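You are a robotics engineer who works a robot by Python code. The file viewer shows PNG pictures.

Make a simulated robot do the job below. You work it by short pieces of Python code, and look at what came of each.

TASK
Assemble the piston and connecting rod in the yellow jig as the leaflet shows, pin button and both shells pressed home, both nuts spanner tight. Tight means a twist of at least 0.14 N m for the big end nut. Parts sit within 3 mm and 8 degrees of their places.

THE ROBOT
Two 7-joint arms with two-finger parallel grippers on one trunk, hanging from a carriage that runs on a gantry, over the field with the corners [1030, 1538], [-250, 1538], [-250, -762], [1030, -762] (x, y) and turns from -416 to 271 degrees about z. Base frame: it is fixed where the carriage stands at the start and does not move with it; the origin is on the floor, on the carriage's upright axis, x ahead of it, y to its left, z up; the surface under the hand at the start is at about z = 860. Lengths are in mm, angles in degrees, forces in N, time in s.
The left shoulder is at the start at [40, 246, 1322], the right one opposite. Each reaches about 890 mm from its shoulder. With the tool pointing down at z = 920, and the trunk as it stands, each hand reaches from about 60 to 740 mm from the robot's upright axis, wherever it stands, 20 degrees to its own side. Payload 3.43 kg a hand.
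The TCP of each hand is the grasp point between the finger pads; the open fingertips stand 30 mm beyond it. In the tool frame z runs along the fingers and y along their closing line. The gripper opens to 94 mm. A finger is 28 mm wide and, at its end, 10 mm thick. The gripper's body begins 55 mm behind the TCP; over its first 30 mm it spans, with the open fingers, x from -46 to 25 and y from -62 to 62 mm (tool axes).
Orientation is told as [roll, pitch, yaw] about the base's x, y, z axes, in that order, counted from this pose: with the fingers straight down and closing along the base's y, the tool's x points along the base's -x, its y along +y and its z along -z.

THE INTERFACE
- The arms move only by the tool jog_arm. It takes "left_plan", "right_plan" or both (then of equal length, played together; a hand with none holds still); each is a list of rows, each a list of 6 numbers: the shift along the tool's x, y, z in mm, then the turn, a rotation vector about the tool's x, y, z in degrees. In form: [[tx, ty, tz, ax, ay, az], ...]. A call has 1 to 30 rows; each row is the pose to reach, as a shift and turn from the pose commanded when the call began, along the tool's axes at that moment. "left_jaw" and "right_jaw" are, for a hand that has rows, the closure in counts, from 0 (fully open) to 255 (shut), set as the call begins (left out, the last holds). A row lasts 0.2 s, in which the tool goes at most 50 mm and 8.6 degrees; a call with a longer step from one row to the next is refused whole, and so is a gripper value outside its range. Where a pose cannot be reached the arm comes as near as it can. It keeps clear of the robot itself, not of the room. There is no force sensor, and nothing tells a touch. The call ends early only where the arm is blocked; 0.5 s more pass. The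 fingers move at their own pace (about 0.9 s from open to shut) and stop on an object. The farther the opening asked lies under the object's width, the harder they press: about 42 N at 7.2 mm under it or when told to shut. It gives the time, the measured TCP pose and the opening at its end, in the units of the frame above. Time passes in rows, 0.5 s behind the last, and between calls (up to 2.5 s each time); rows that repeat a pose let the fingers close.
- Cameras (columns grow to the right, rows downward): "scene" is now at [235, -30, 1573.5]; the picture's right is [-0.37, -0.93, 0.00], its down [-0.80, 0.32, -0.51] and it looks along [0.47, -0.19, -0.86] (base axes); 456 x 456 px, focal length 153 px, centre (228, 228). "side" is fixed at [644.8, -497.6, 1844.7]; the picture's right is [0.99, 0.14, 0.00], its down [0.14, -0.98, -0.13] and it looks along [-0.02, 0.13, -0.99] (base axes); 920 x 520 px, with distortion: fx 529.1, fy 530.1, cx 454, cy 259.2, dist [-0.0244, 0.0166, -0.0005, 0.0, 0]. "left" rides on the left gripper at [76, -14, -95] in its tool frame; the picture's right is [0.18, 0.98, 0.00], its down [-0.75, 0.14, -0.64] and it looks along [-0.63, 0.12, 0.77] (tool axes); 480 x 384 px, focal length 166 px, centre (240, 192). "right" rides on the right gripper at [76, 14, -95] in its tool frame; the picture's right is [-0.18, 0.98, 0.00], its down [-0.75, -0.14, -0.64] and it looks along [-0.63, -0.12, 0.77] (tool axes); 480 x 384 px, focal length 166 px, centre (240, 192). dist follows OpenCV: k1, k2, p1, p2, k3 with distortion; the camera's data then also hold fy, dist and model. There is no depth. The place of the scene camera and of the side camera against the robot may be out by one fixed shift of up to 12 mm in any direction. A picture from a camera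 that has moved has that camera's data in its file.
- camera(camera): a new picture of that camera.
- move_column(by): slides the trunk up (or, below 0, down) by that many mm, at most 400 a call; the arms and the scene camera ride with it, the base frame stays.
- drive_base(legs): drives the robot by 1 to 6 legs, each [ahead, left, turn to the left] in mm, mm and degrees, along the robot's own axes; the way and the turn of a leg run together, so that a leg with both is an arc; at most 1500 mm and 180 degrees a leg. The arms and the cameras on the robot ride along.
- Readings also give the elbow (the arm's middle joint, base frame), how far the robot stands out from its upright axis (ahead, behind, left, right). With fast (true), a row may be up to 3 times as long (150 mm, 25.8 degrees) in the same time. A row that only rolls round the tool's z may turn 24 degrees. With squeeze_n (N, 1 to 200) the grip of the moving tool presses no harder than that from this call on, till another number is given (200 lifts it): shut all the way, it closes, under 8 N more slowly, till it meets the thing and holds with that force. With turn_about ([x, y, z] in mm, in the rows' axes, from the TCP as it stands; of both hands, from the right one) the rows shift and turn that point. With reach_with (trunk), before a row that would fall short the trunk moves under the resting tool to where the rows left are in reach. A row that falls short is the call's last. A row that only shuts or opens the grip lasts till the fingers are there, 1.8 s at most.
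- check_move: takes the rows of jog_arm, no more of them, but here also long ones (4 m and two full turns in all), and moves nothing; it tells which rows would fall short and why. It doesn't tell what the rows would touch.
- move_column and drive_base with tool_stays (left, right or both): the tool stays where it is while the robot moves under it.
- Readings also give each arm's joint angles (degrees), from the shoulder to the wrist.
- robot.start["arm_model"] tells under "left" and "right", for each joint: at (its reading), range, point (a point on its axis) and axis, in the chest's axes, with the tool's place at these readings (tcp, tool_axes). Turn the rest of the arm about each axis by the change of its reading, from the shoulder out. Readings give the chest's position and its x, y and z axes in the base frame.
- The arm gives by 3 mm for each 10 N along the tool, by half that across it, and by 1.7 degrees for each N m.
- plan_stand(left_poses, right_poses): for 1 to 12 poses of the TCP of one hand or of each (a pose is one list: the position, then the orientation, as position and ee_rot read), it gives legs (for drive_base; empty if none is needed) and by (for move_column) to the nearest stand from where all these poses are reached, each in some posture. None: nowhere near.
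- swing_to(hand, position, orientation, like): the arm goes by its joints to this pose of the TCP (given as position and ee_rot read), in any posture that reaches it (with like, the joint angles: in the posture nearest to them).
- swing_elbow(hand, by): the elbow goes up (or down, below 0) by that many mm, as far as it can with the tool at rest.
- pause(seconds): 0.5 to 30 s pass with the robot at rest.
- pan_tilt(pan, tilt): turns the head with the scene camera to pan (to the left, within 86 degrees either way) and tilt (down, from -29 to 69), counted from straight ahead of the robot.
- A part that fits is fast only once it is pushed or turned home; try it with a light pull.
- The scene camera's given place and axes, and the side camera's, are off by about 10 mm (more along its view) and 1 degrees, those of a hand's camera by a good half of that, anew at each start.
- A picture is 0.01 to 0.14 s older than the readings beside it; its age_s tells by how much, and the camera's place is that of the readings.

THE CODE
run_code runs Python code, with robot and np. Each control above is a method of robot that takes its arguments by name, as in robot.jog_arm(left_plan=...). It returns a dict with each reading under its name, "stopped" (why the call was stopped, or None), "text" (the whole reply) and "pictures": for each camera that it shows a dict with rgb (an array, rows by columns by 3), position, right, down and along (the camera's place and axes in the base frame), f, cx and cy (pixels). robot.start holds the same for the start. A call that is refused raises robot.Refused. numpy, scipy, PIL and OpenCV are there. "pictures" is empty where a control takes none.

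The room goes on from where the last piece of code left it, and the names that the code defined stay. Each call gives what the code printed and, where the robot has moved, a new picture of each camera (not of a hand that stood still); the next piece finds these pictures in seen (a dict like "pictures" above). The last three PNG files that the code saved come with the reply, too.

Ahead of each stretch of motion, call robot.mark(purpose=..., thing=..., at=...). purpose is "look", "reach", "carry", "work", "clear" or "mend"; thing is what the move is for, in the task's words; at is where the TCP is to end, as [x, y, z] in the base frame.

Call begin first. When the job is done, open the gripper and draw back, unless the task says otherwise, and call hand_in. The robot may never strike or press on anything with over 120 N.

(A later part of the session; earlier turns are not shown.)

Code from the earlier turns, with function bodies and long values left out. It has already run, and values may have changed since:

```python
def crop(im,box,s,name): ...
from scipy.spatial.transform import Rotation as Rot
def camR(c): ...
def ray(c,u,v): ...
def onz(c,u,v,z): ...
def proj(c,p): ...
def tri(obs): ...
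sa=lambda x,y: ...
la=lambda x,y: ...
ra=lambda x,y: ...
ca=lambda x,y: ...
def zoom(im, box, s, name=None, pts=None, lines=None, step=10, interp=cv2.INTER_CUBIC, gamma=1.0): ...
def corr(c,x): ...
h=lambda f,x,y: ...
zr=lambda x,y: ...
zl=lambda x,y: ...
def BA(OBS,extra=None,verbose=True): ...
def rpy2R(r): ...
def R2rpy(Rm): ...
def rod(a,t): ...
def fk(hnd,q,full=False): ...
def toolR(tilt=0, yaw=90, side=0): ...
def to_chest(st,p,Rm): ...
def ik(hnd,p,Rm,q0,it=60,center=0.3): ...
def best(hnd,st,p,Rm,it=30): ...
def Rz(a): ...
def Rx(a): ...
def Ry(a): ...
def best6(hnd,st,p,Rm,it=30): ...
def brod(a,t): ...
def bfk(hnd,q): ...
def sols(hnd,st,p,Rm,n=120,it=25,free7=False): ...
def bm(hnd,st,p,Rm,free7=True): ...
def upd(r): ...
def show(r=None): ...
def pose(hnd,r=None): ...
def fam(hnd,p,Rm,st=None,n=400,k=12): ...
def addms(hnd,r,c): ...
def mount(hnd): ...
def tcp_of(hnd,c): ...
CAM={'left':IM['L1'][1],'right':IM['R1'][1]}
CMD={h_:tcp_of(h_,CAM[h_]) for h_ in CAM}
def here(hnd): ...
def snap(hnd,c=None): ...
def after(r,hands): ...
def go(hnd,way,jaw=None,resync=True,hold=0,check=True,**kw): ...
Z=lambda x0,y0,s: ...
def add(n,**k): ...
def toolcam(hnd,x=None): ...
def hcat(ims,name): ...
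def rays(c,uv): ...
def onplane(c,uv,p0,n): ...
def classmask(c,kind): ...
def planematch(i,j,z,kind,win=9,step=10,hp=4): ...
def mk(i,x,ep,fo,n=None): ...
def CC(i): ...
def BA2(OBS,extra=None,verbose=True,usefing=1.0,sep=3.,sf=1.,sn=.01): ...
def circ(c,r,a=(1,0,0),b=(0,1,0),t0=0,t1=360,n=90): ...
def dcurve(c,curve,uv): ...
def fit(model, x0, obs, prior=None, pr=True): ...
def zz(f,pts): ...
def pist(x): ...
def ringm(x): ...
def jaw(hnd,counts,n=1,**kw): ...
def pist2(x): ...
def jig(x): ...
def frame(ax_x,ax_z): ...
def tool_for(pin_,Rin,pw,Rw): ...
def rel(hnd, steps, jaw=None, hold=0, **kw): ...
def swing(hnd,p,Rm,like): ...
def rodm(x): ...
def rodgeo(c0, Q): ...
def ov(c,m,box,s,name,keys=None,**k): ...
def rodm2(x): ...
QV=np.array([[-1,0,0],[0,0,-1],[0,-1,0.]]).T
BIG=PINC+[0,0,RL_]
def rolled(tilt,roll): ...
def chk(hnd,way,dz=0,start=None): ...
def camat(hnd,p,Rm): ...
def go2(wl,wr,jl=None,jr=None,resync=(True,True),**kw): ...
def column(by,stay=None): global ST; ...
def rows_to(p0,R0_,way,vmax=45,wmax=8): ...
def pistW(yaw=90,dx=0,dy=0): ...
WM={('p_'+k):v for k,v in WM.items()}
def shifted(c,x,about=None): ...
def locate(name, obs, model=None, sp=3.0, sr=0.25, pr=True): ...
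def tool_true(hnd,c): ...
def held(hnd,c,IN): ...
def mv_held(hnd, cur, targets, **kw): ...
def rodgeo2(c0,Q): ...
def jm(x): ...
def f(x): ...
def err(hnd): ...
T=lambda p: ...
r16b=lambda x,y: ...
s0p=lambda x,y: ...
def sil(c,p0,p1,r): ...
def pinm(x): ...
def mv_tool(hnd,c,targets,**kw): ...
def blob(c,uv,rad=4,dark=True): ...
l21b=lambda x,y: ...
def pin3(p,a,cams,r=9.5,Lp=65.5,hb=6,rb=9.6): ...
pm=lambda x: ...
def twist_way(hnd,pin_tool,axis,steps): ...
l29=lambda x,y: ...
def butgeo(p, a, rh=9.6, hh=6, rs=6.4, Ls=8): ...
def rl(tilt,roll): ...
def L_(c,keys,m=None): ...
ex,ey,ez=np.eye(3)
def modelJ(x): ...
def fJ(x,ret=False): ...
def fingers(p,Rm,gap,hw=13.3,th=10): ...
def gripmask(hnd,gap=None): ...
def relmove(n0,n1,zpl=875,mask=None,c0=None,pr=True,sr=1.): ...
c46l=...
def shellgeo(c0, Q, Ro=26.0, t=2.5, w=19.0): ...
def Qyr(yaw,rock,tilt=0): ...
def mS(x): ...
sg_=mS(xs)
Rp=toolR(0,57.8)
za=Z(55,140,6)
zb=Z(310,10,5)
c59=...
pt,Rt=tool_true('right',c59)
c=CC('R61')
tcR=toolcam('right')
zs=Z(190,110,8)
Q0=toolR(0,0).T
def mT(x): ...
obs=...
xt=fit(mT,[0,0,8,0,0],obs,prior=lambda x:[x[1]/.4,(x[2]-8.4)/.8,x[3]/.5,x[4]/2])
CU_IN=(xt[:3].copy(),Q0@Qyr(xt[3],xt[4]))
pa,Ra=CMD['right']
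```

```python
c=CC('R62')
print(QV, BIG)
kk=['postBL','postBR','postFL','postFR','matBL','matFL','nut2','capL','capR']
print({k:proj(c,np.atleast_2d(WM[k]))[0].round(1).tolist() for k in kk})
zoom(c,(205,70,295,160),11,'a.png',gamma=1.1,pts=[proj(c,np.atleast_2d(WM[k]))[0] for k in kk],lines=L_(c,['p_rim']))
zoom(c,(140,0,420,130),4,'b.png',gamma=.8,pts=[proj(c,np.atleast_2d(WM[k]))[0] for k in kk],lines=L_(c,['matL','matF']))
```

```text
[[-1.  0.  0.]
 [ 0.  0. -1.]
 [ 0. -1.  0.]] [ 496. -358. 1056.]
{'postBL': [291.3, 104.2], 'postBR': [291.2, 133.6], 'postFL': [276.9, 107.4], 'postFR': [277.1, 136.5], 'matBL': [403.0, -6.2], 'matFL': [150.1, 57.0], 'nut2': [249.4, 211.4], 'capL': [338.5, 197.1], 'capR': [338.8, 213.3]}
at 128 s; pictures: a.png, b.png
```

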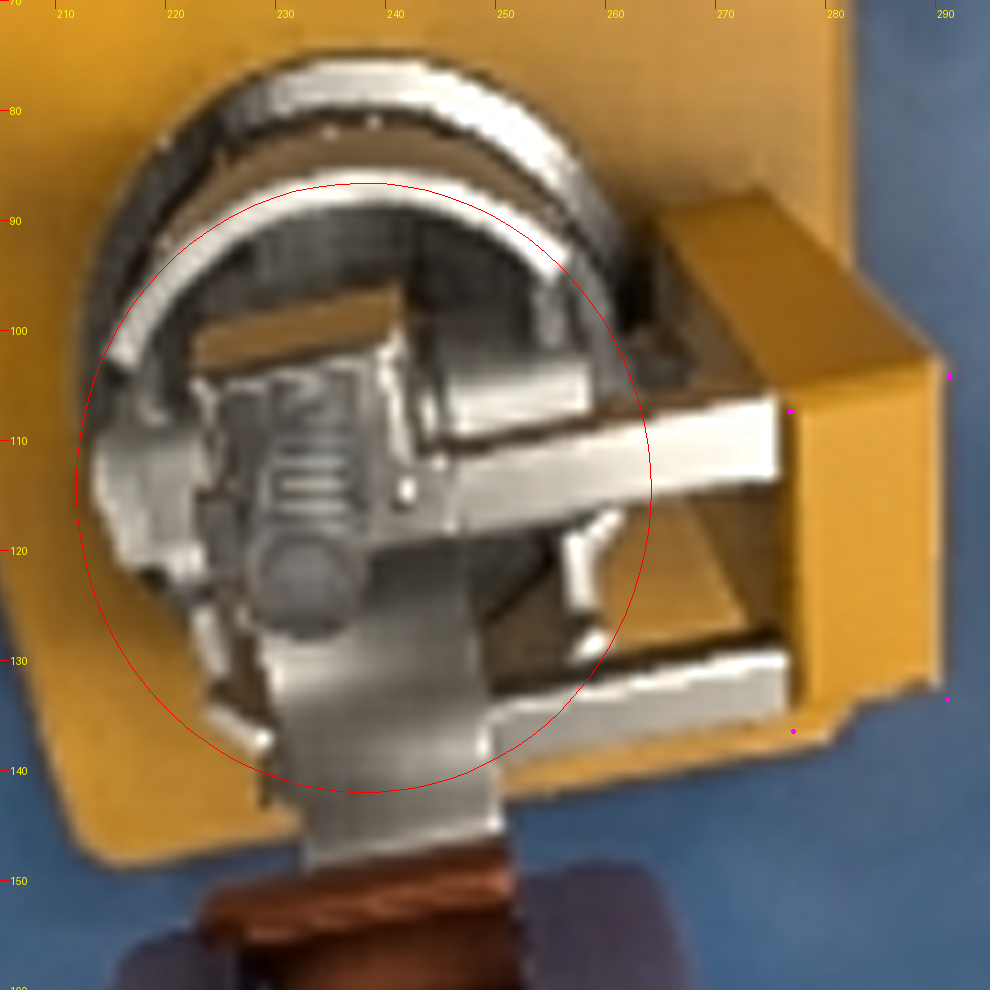

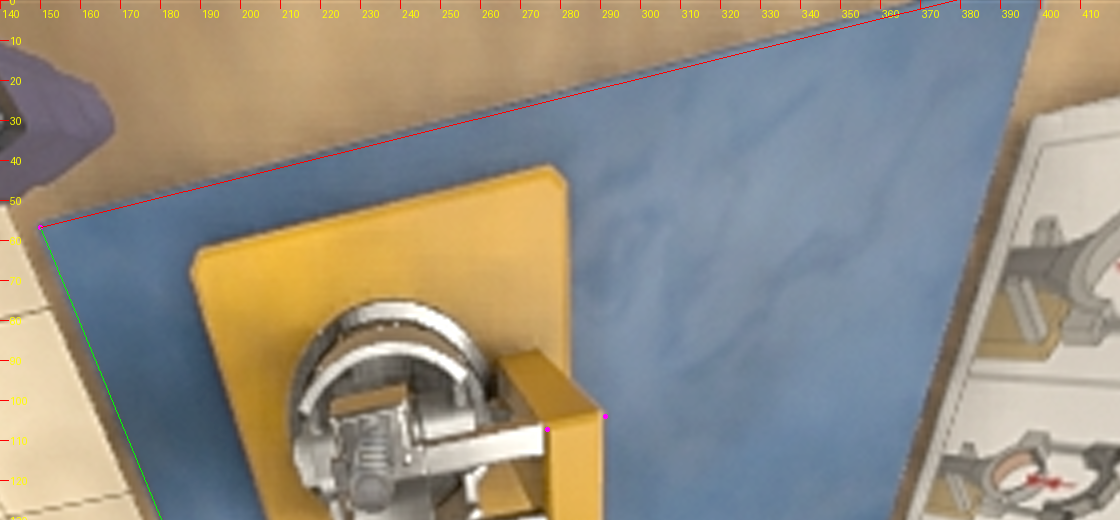

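```python
za=Z(205,70,11); zb=Z(140,0,4); zc=Z(180,70,6.5)
c62=locate('R62',[('postBL',[za(943,360)]),('postBR',[za(941,685)]),('postFL',[za(783,395)]),('matFL',[zb(37,225)]),('matL',zz(zb,[(500,104),(900,7)])),('nut2',[zc(447,912)]),('p_rim',zz(za,[(350,170),(160,250),(520,215)]))],sr=.4)
def biggeo(c0,Q,w=21.5,Rb=25.2,xb=33.7):
    # Q columns: x across, y along the bore, z up
    T=lambda p:np.array(p,float)@Q.T+c0; m={}; th=np.linspace(0,np.pi,40)
    for s_,n in((1,'B'),(-1,'F')):
        m['bore'+n]=T(np.c_[Rb*np.cos(th),np.full(40,s_*w/2),-Rb*np.sin(th)])
    for sx,k in((1,'R'),(-1,'L')):
        m['tip'+k]=T([[sx*xb,0,36]]); m['tipc'+k]=T(circ(np.array([sx*xb,0,36.]),3.8,ex,ey)); m['bolt'+k]=T([[sx*xb,0,0],[sx*xb,0,36]])
        m['edge'+k]=T([[sx*Rb,-w/2,0],[sx*Rb,w/2,0]])
        m['cF'+k]=T([[sx*40.7,-8.5,0]]); m['cB'+k]=T([[sx*40.7,8.5,0]]); m['dF'+k]=T([[sx*40.7,-8.5,-17.3]]); m['dB'+k]=T([[sx*40.7,8.5,-17.3]])
        m['top'+k]=T([[sx*Rb,-8.5,0],[sx*40.7,-8.5,0],[sx*40.7,8.5,0],[sx*Rb,8.5,0]])
    return m
def bigpose(x):
    # x: y of the small end, lean about y, lean about x, yaw, x of pin, length
    Q=rod(ez,np.radians(x[3]))@rod(ey,np.radians(x[1]))@rod(ex,np.radians(x[2]))
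    return np.array([x[4],x[0],922.5])+Q@np.array([0,0,x[5]]),Q
def mB(x): return biggeo(*bigpose(x),w=x[6])
obs=[(c62,'tipL',[za(305,585)]),(c62,'cFL',[za(197,378)]),(c62,'cBL',[za(402,340)]),(c62,'dFL',[za(192,332)]),(c62,'dBL',[za(400,286)]),(c62,'boreF',zz(za,[(258,630),(278,730),(303,858)])),(c62,'boreB',zz(za,[(466,550),(482,680),(503,820)])),(c62,'edgeL',zz(za,[(385,547),(450,537)]))]
priorB=lambda x:[(x[0]+357)/1.5,x[1]/1,x[2]/1.5,x[3]/2,(x[4]-496)/.7,(x[5]-133.5)/1]
xb=fit(mB,[-357,0,0,0,496,133.5,21],obs,prior=priorB)
cb,Qb=bigpose(xb); print(cb)
ps,Qs=held('right',c62,CU_IN); print('shell',ps,Rot.from_matrix(Qs).as_rotvec(degrees=True),'rod',Rot.from_matrix(Qb).as_rotvec(degrees=True))
ov(c62,mB(xb),(205,70,295,160),11,'a.png',gamma=1.1)
```

```text
R62 shift [ 0.52 -0.16  1.19  0.15 -0.22  0.  ] sd [0.77 1.   0.8  0.22 0.15 0.13] rms [0.06, 0.08, 0.07, 0.43, 0.45, 0.2, 0.35]
x [-355.35   -0.57    0.04   -0.25  496.19  133.68   21.89] sd [0.77 0.29 0.37 0.37 0.66 0.97 0.39] rms [0.41, 0.09, 0.26, 1.08, 0.43, 0.29, 0.12, 0.3]
[ 494.86 -355.45 1056.17]
shell [ 494.74 -354.27 1118.33] [ 0.22  1.4  -0.28] rod [ 0.04 -0.57 -0.25]
at 128 s; pictures: a.png
```

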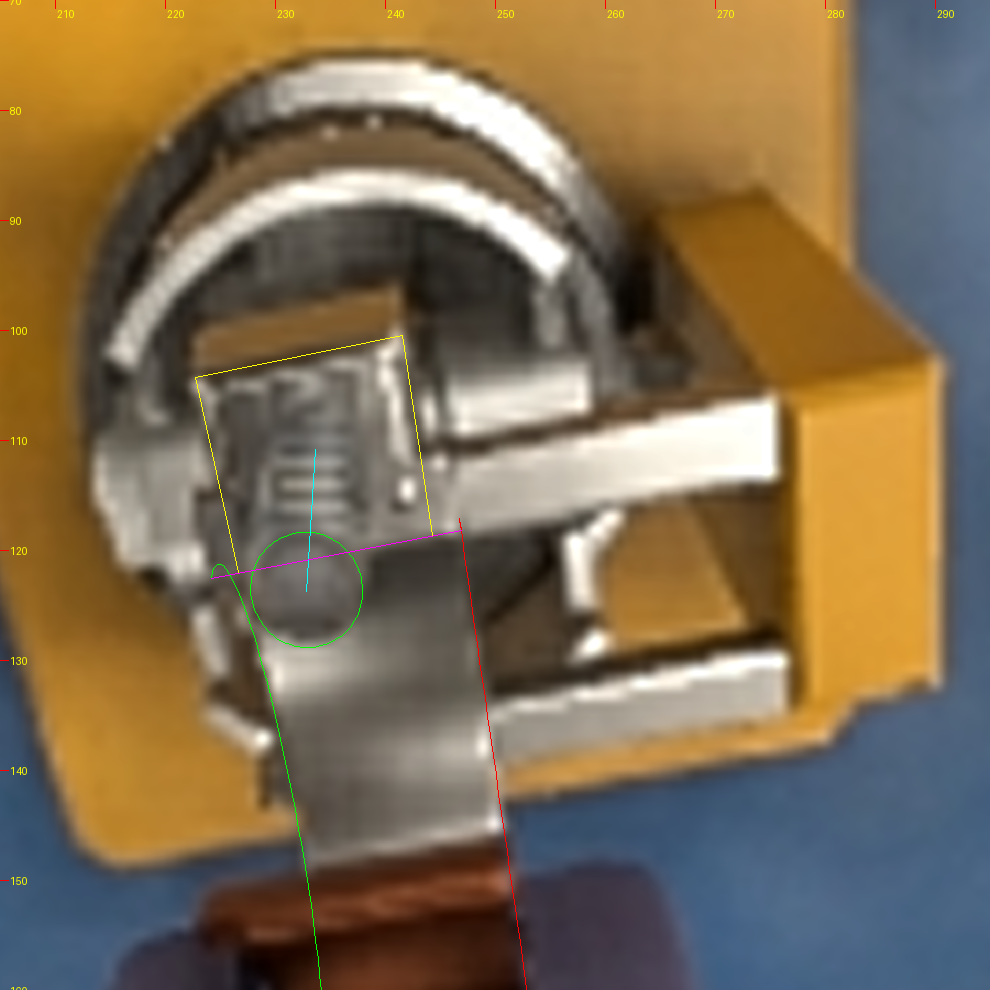

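```python
Qt=Qb@rod(ey,np.radians(0.8))
r=mv_held('right',(ps,Qs),[(cb+[0,0,40],Qt,22),(cb+[0,0,7],Qt,12)],tool=tool_true('right',c62))
c=CC('R63')
ov(c,mB(xb),(200,100,300,220),8,'a.png',gamma=1.0,keys=['tipcL','topL','edgeL','tipcR','topR','edgeR'])
```

```text
R63 t 129.1 stop None tcp [ 492.28 -356.16 1072.45] rpy [ 0.1  -1.09 -0.03] err [-2.66 -0.01 -0.39] [ 0.28  0.08 -0.06] gap 19.5 q [11.5, -2.5, -48.3, 90.9, 28.4, -102.7, 109.7]
at 129 s; pictures: scene, right, side, a.png
```

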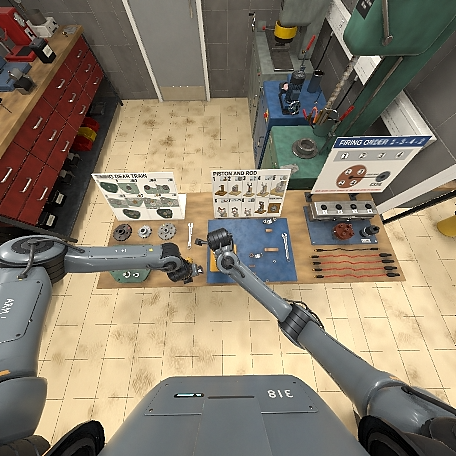

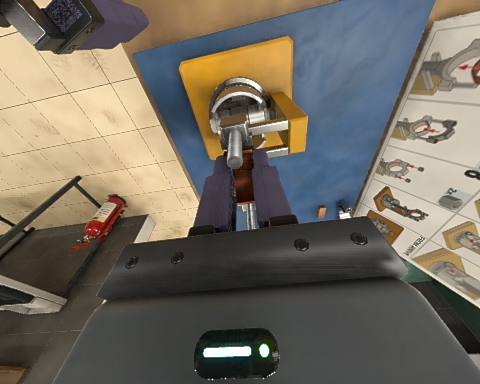

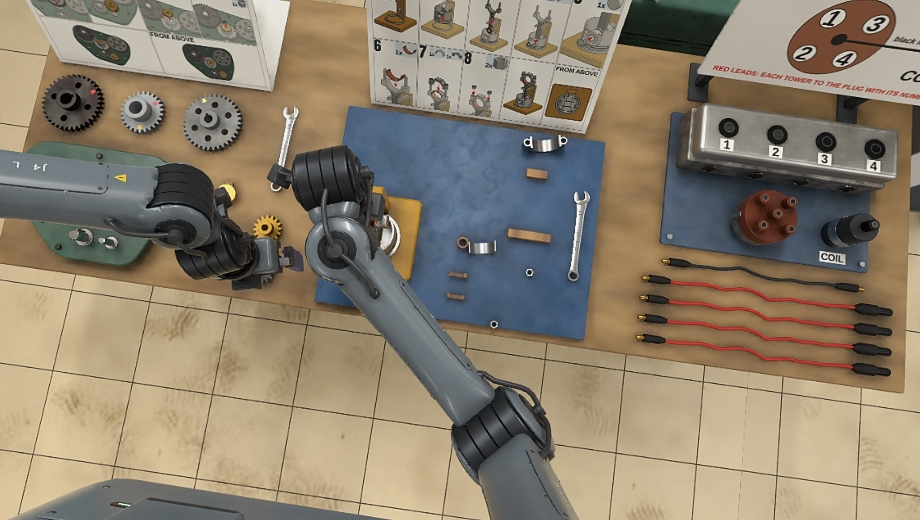

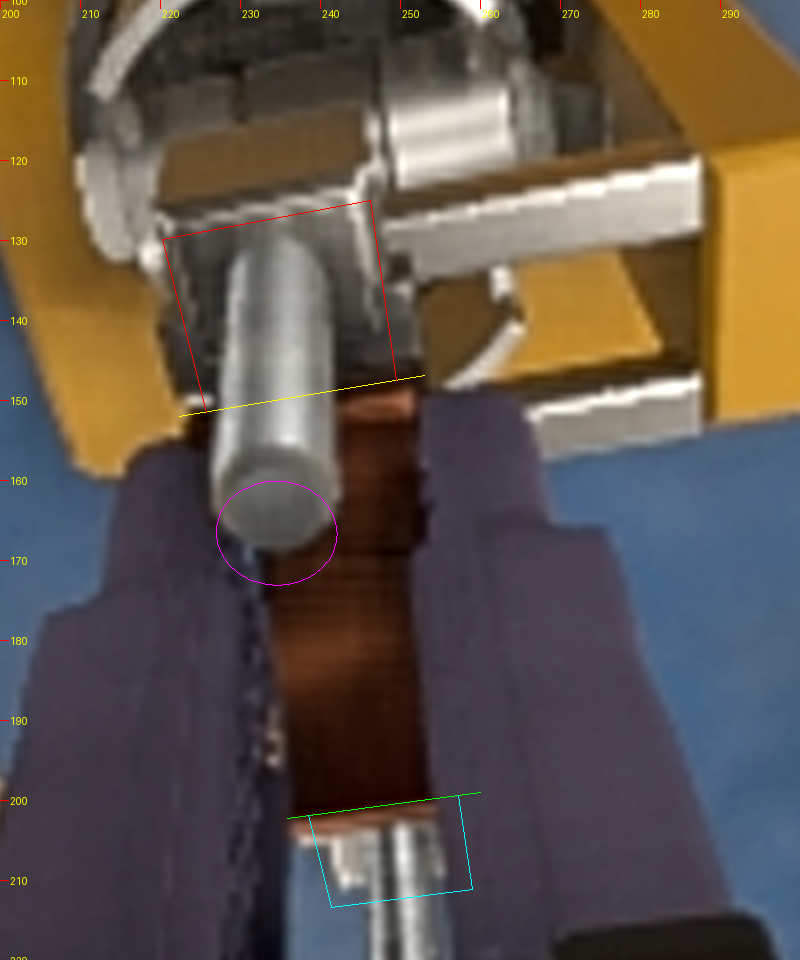

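```python
WM.update({'be_'+k:v for k,v in mB(xb).items()})
za=Z(200,100,8)
c63=locate('R63',[('be_tipL',[za(277,503)]),('be_cFL',[za(158,219)]),('be_cBL',[za(371,178)]),('be_dFL',[za(163,146)]),('be_dBL',[za(367,96)]),('be_cFR',[za(340,888)]),('be_boltR',zz(za,[(404,860),(410,950)])),('postFL',[za(706,157)])],sr=.3)
ps,Qs=held('right',c63,CU_IN); print('shell',ps,Rot.from_matrix(Qs).as_rotvec(degrees=True),'rod',cb)
ov(c63,mB(xb),(200,100,300,220),8,'a.png',gamma=1.0,keys=['tipcL','topL','edgeL','tipcR','topR','edgeR','boltR'])
```

```text
R63 shift [ 1.32 -0.02  0.81  0.19 -0.3  -0.78] sd [0.47 0.43 0.58 0.22 0.19 0.18] rms [0.12, 0.43, 0.56, 0.97, 1.22, 0.08, 0.14, 0.24]
shell [ 493.68 -356.22 1064.19] [ 0.3   0.45 -0.97] rod [ 494.86 -355.45 1056.17]
at 129 s; pictures: a.png
```

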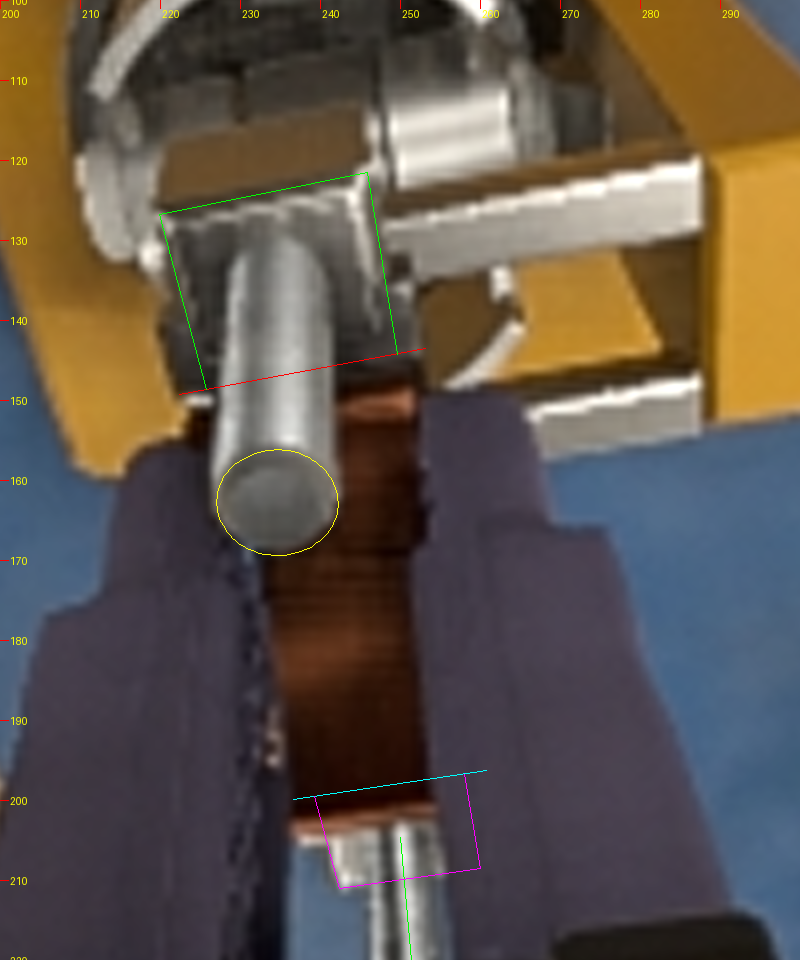

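```python
Qt=rod(ez,np.radians(-0.35))@rod(ey,np.radians(0.2))
r=mv_held('right',(ps,Qs),[(cb+[0,0,4],Qt,4),(cb+[0,0,-2],Qt,3)],tool=tool_true('right',c63),hold=1)
zoom(CAM['right'],(200,100,300,220),8,'a.png',gamma=0.8)
```

```text
R64 t 130.1 stop None tcp [ 494.59 -353.86 1068.62] rpy [-0.51 -1.83  0.46] err [-1.48  1.47  5.79] [-0.02 -0.41 -0.2 ] gap 19.5 q [11.7, -3.0, -48.0, 89.6, 28.1, -102.7, 109.1]
at 130 s; pictures: scene, right, side, a.png
```

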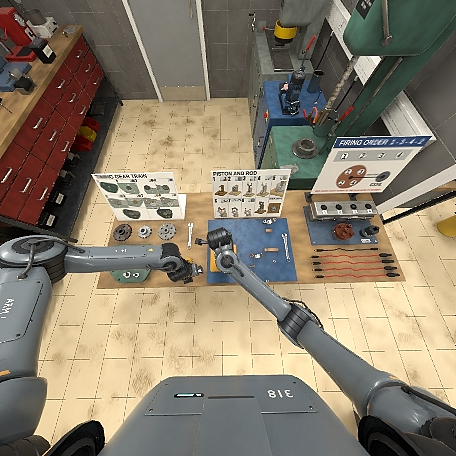

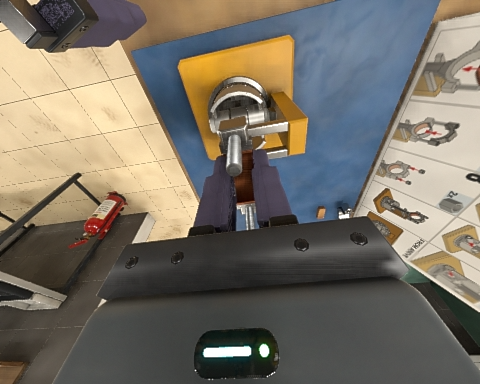

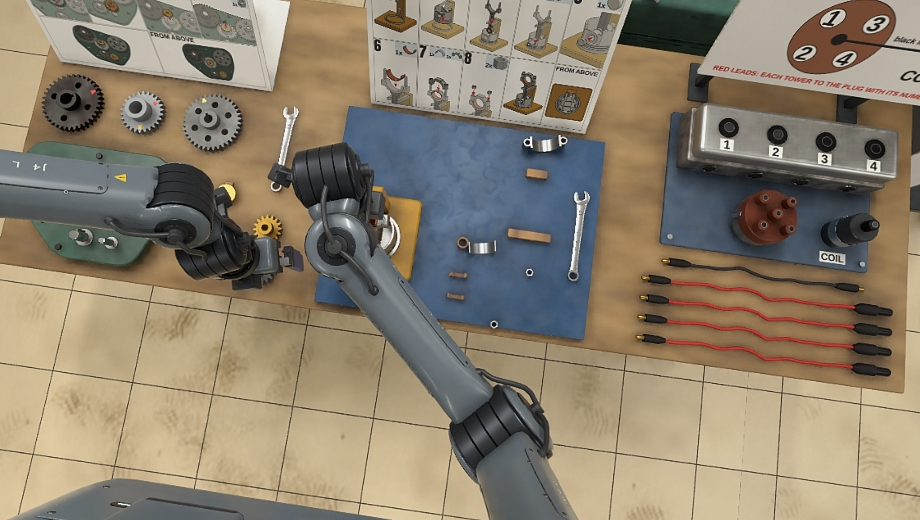

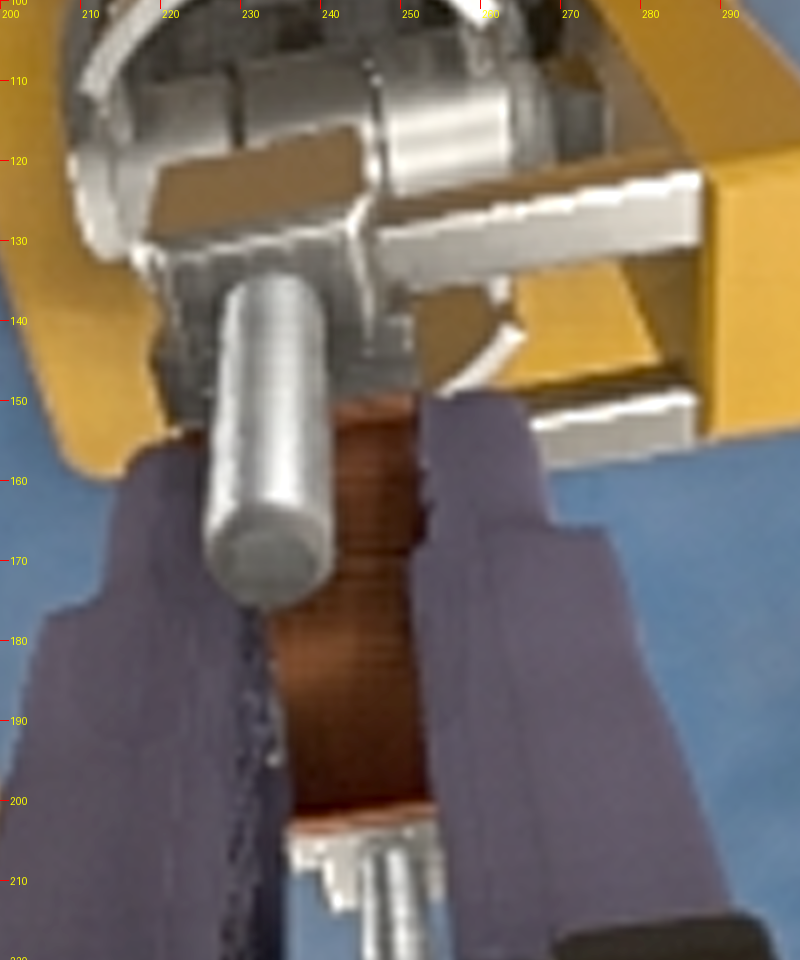

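```python
c64=locate('R64',[('be_tipL',[za(268,557)]),('be_cFL',[za(148,243)]),('be_cBL',[za(362,203)]),('be_dFL',[za(160,166)]),('be_dBL',[za(360,120)]),('be_cFR',[za(331,910)]),('be_boltR',zz(za,[(392,880),(398,950)]))],sr=.3)
ps,Qs=held('right',c64,CU_IN); print('shell',ps,Rot.from_matrix(Qs).as_rotvec(degrees=True),'rod',cb, 'tcp',tool_true('right',c64)[0])
sgh=shellgeo(ps,Qs,25,2.7,19.8)
zoom(c64,(210,125,270,170),16,'a.png',gamma=0.7,lines=L_(c64,['be_edgeL','be_topL']))
zoom(c64,(225,190,270,222),20,'b.png',gamma=1.0,lines=L_(c64,['be_edgeR','be_topR']))
```

```text
R64 shift [-1.82 -1.52  0.93  0.36 -0.35 -0.71] sd [0.51 0.66 0.58 0.35 0.23 0.19] rms [0.26, 0.21, 0.21, 0.55, 0.81, 0.22, 0.07]
shell [ 493.08 -355.18 1060.52] [-0.14 -0.34 -0.44] rod [ 494.86 -355.45 1056.17] tcp [ 493.19 -355.78 1069.96]
at 130 s; pictures: a.png, b.png
```

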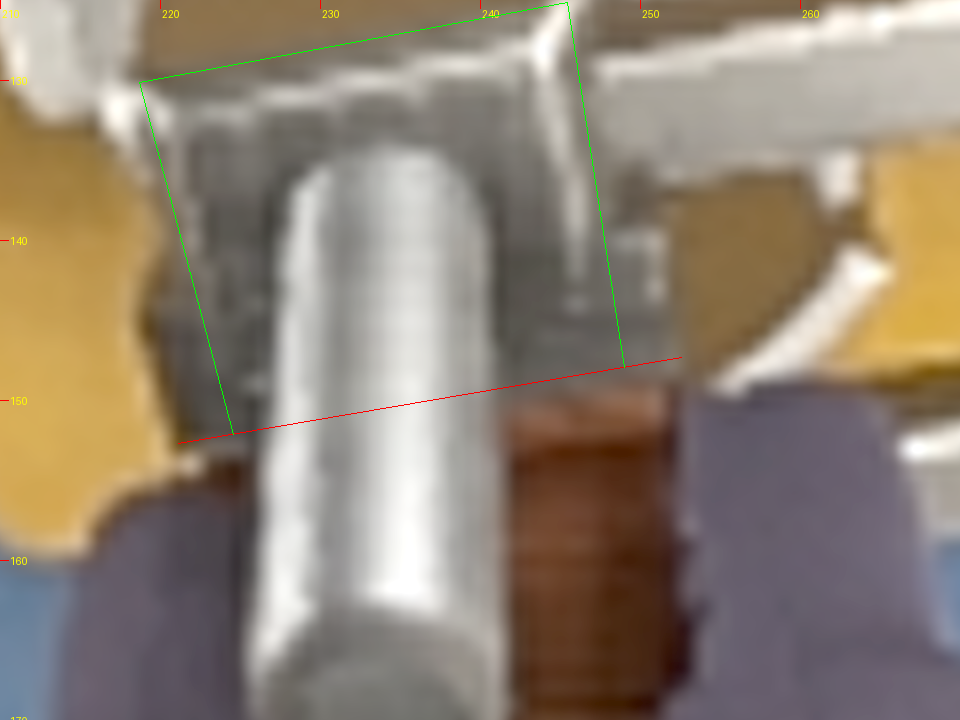

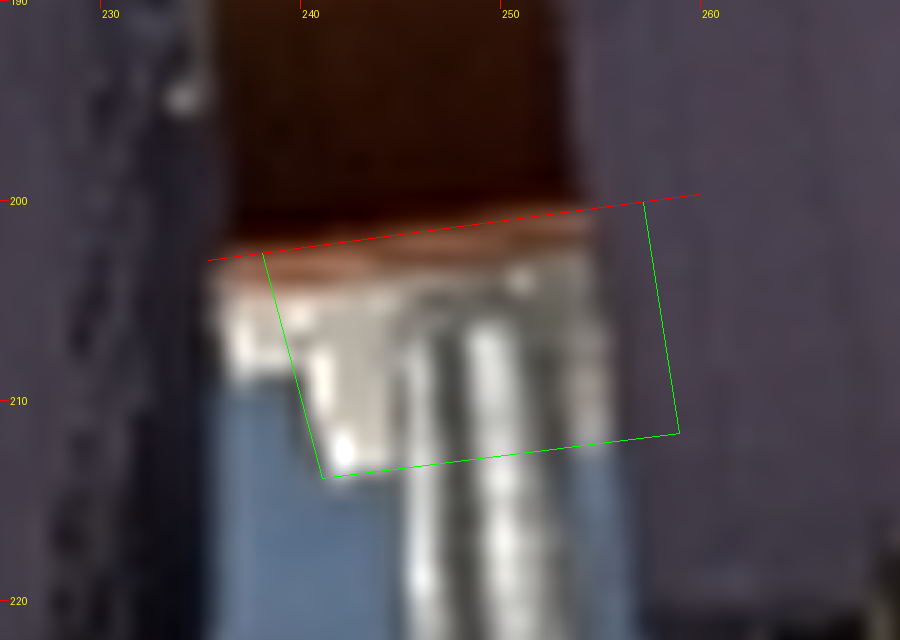

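```python
robot.mark(purpose='work',thing='copper shell',at=[495,-355,1066])
r=rel('right',[((0,0,-5.5),2)],hold=1)
c=CC('R65')
zoom(c,(210,125,270,170),16,'a.png',gamma=0.7,lines=L_(c64,['be_edgeL','be_topL']))
zoom(c,(225,190,270,222),20,'b.png',gamma=1.0,lines=L_(c64,['be_edgeR','be_topR']))
```

```text
R65 t 131.0 stop None tcp [ 493.64 -352.23 1068.71] rpy [-0.51 -1.67  0.43] err [-2.43  3.1  11.38] [-0.03 -0.25 -0.24] gap 19.6 q [11.8, -3.1, -47.9, 89.3, 28.1, -102.8, 109.0]
at 131 s; pictures: scene, side, a.png, b.png
```

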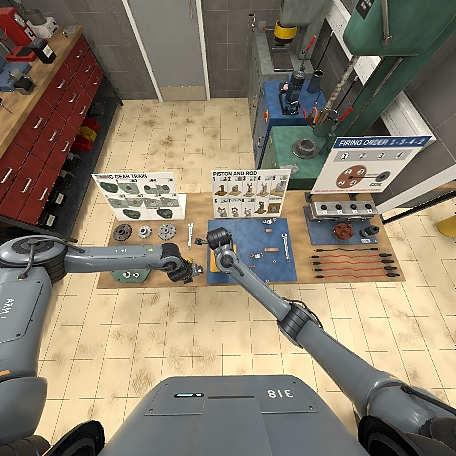

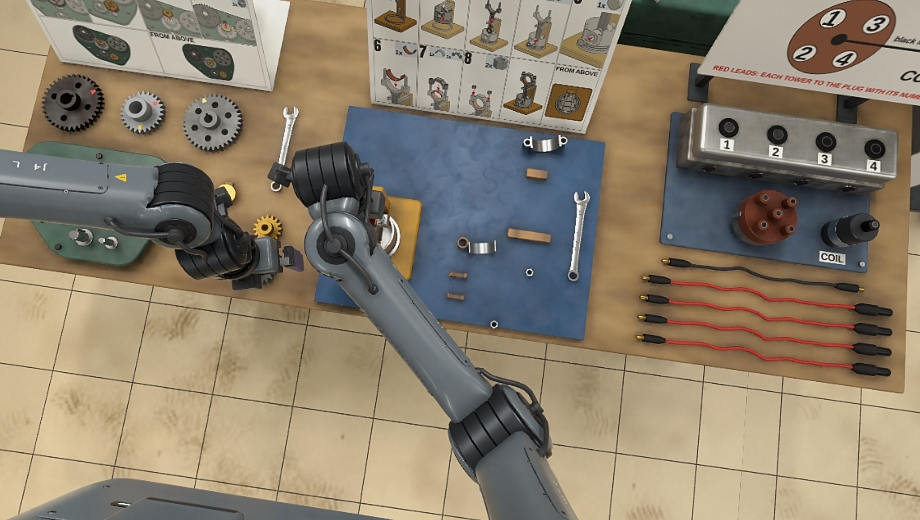

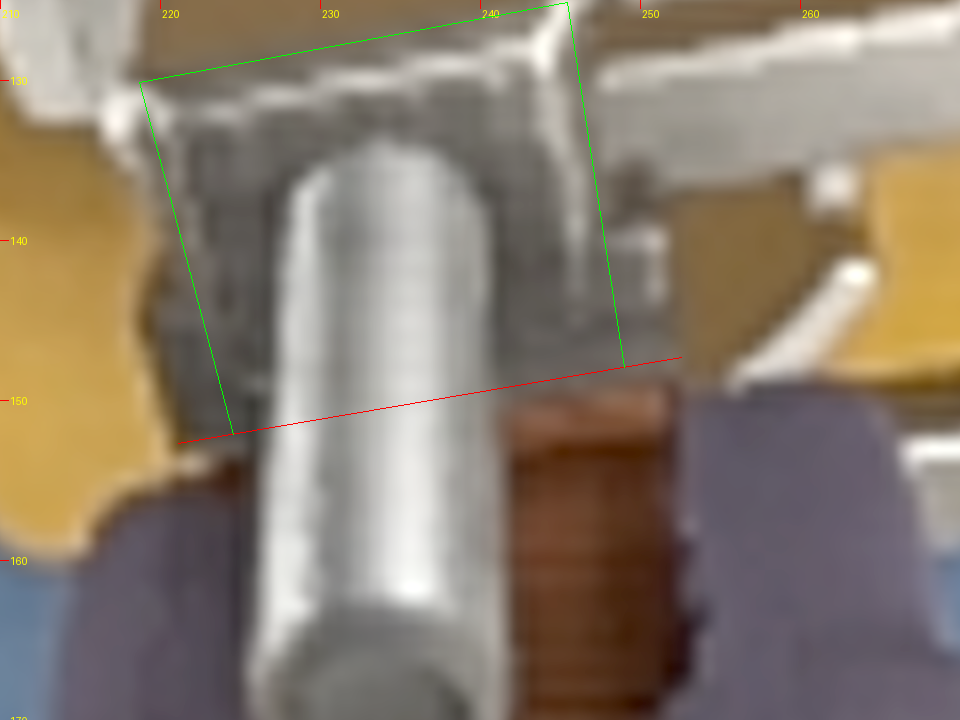

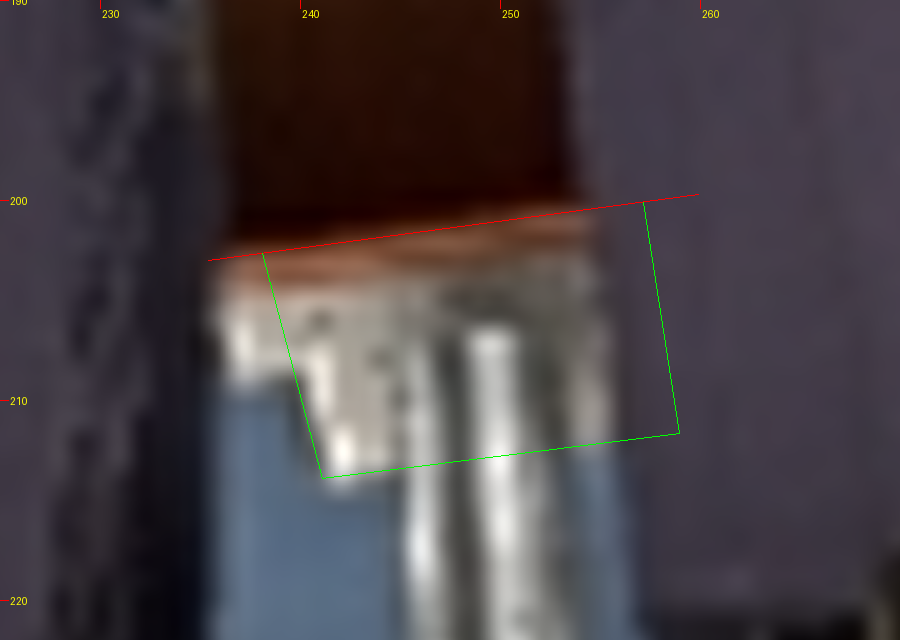

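```python
r=rel('right',[((0,0,10),5),((0,0,14.5),2.3)],hold=1)
c=CC('R66')
zoom(c,(200,100,300,220),8,'a.png',gamma=0.8,lines=L_(c64,['be_edgeL','be_topL','be_tipcL','be_topR']))
```

```text
R66 t 132.1 stop None tcp [ 495.73 -355.46 1073.13] rpy [-0.48 -1.84  0.42] err [-0.34 -0.13  1.3 ] [ 0.01 -0.43 -0.24] gap 19.5 q [12.0, -2.5, -48.4, 90.5, 28.3, -103.5, 109.4]
at 132 s; pictures: scene, right, side, a.png
```

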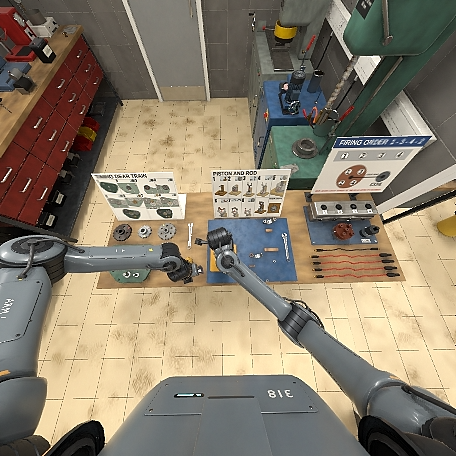

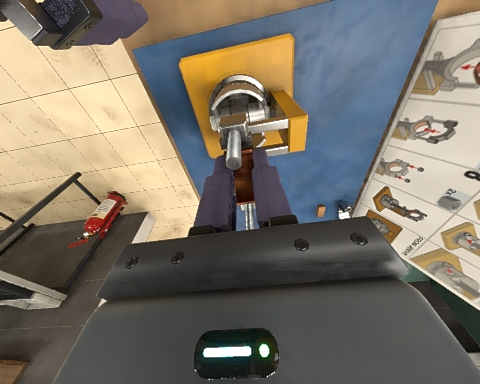

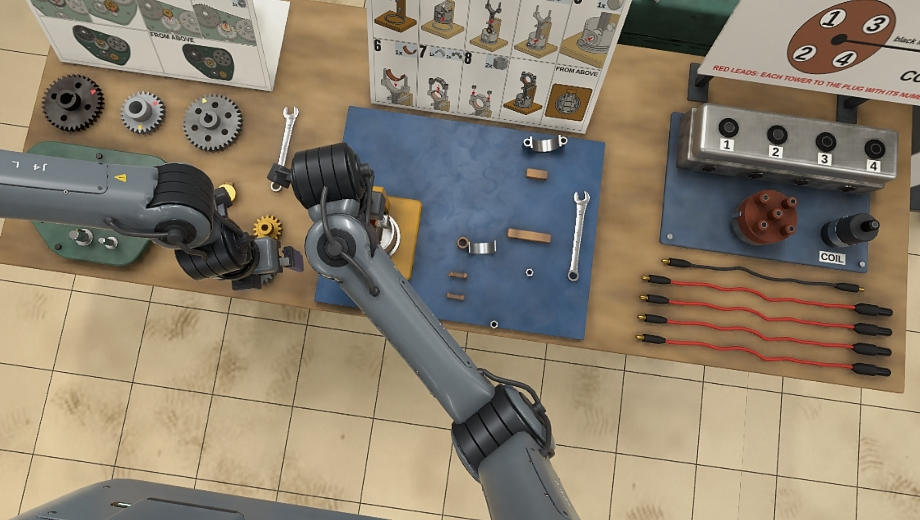

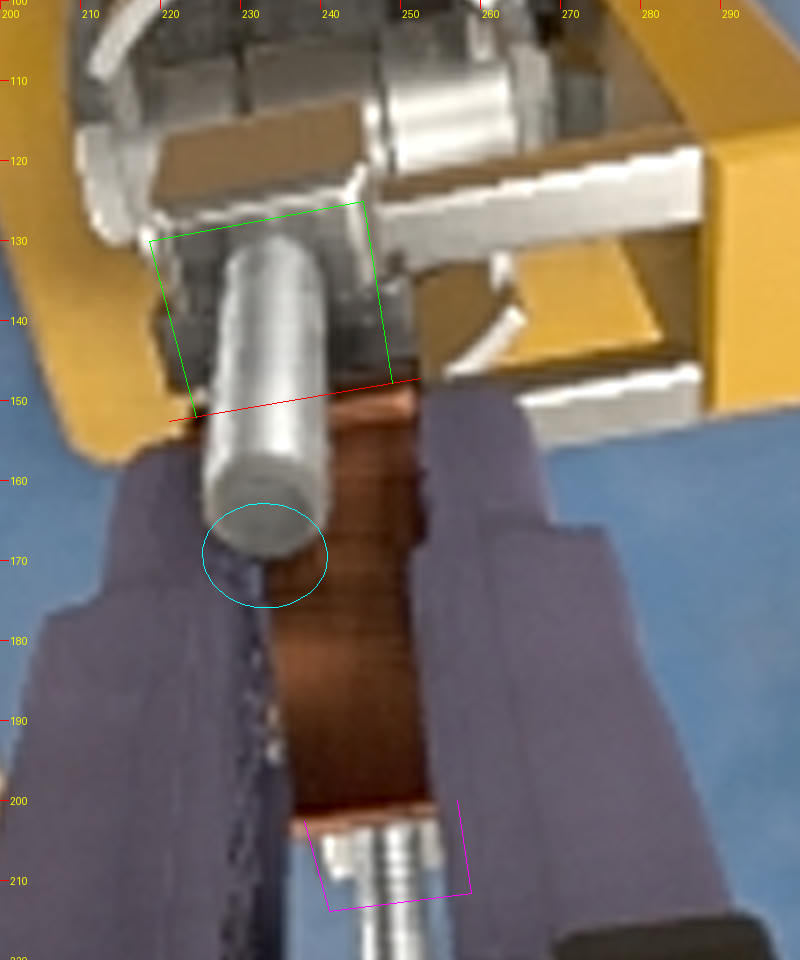

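```python
r=rel('right',[((-0.3,0,-3.7),4)])
r=rel('right',[((0,0,0),3)]*3+[((0,0,10),10)],jaw=186)
c=CC('R68')
zoom(c,(200,100,300,220),8,'a.png',gamma=0.8)
```

```text
R67 t 132.8 stop None tcp [ 495.14 -354.97 1068.82] rpy [-0.42 -1.63  0.57] err [-0.63  0.36  0.69] [ 0.06 -0.21 -0.09] gap 19.5 q [11.7, -2.7, -48.2, 90.0, 28.3, -102.9, 109.1]
R68 t 134.2 stop None tcp [ 495.56 -355.5  1079.33] rpy [-0.44 -1.78  0.43] err [-0.21 -0.17  1.2 ] [ 0.04 -0.37 -0.24] gap 25.2 q [12.2, -2.2, -48.6, 91.6, 28.4, -104.5, 109.5]
at 134 s; pictures: scene, right, side, a.png
```

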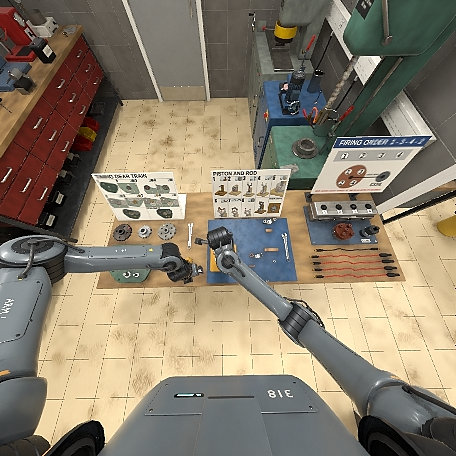

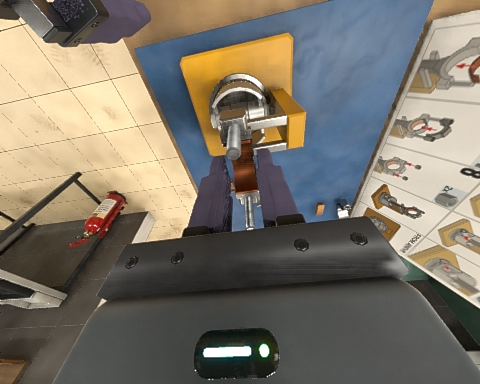

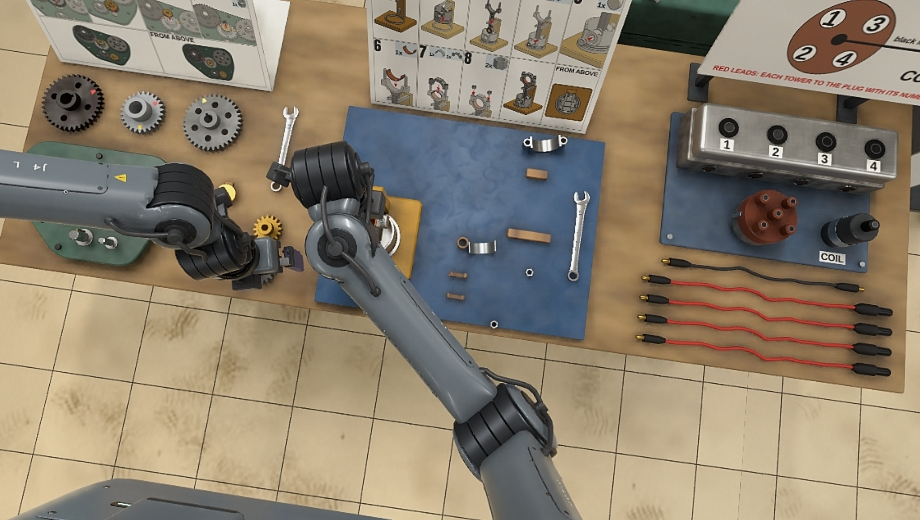

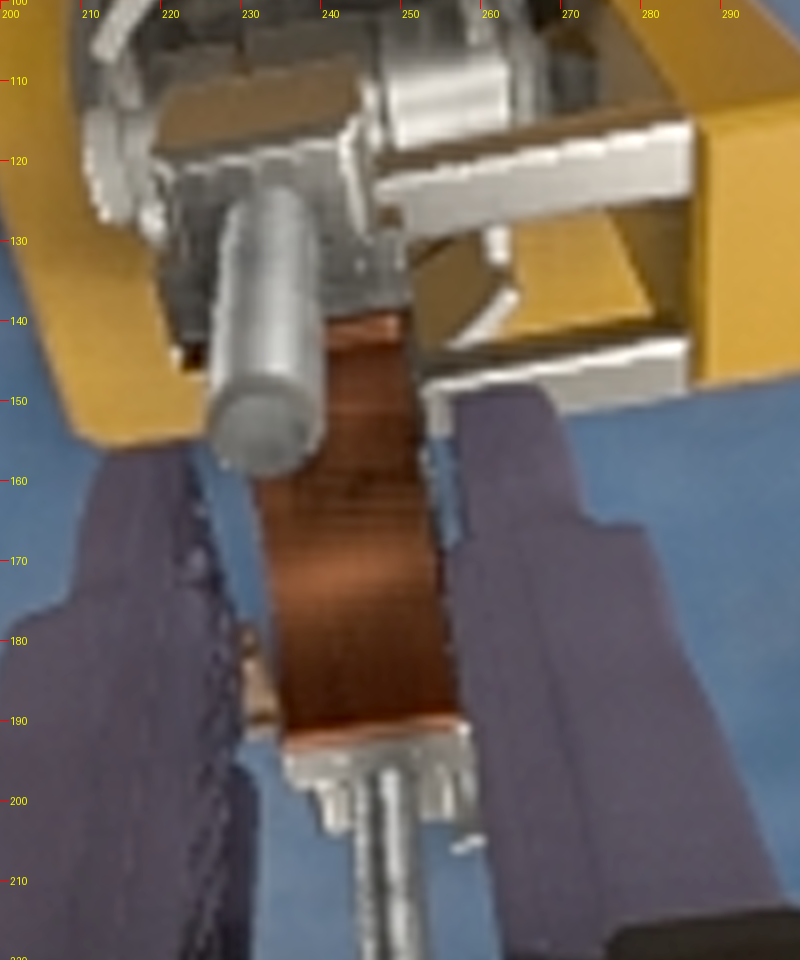

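```python
c=CC('R68')
A=zoom(c,(210,110,260,155),18,'a.png',gamma=0.6)
B=zoom(c,(228,182,268,212),22,'b.png',gamma=1.2)
A=zoom(CC('R65'),(210,120,260,165),18,'c.png',gamma=0.6)
```

```text
at 134 s; pictures: a.png, b.png, c.png
```

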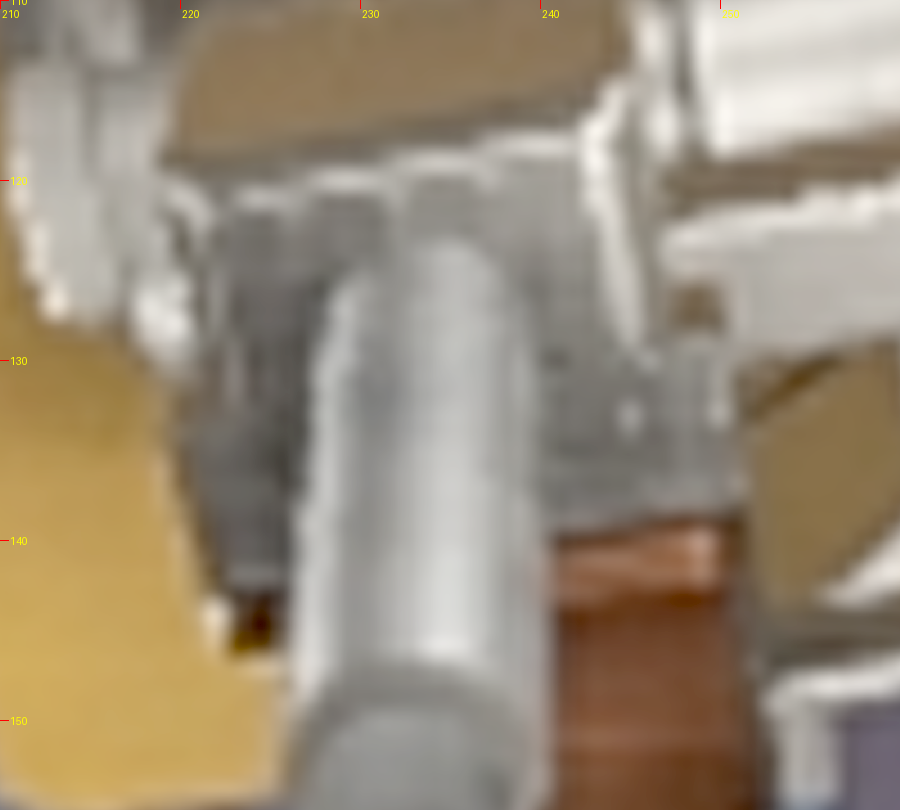

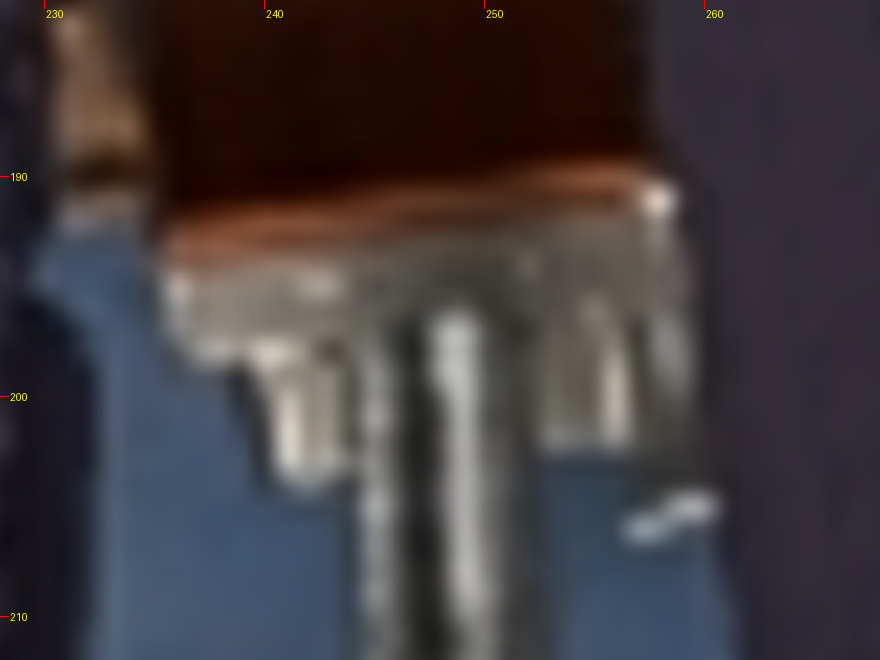

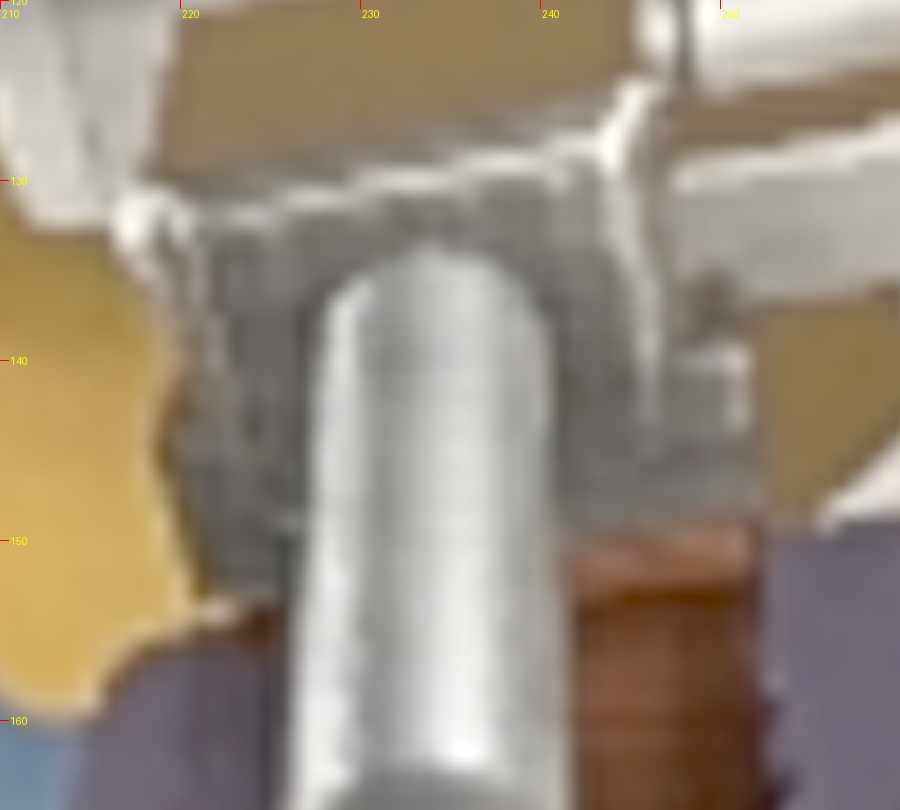

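```python
robot.mark(purpose='work',thing='copper shell',at=[495,-355,1071])
r=rel('right',[((0,0,0),3)]*3+[((0,0,-5),5),((0,0,-19),2.8)],jaw=255,hold=2)
c=CC('R69')
zoom(c,(210,115,260,160),18,'a.png',gamma=0.6)
```

```text
R69 t 136.9 stop None tcp [ 492.79 -353.54 1070.66] rpy [-0.3  -1.53  0.5 ] err [-2.99  1.79 11.53] [ 0.18 -0.11 -0.16] gap 0.0 q [11.9, -2.9, -48.3, 89.8, 28.5, -102.9, 109.0]
at 137 s; pictures: scene, right, side, a.png
```

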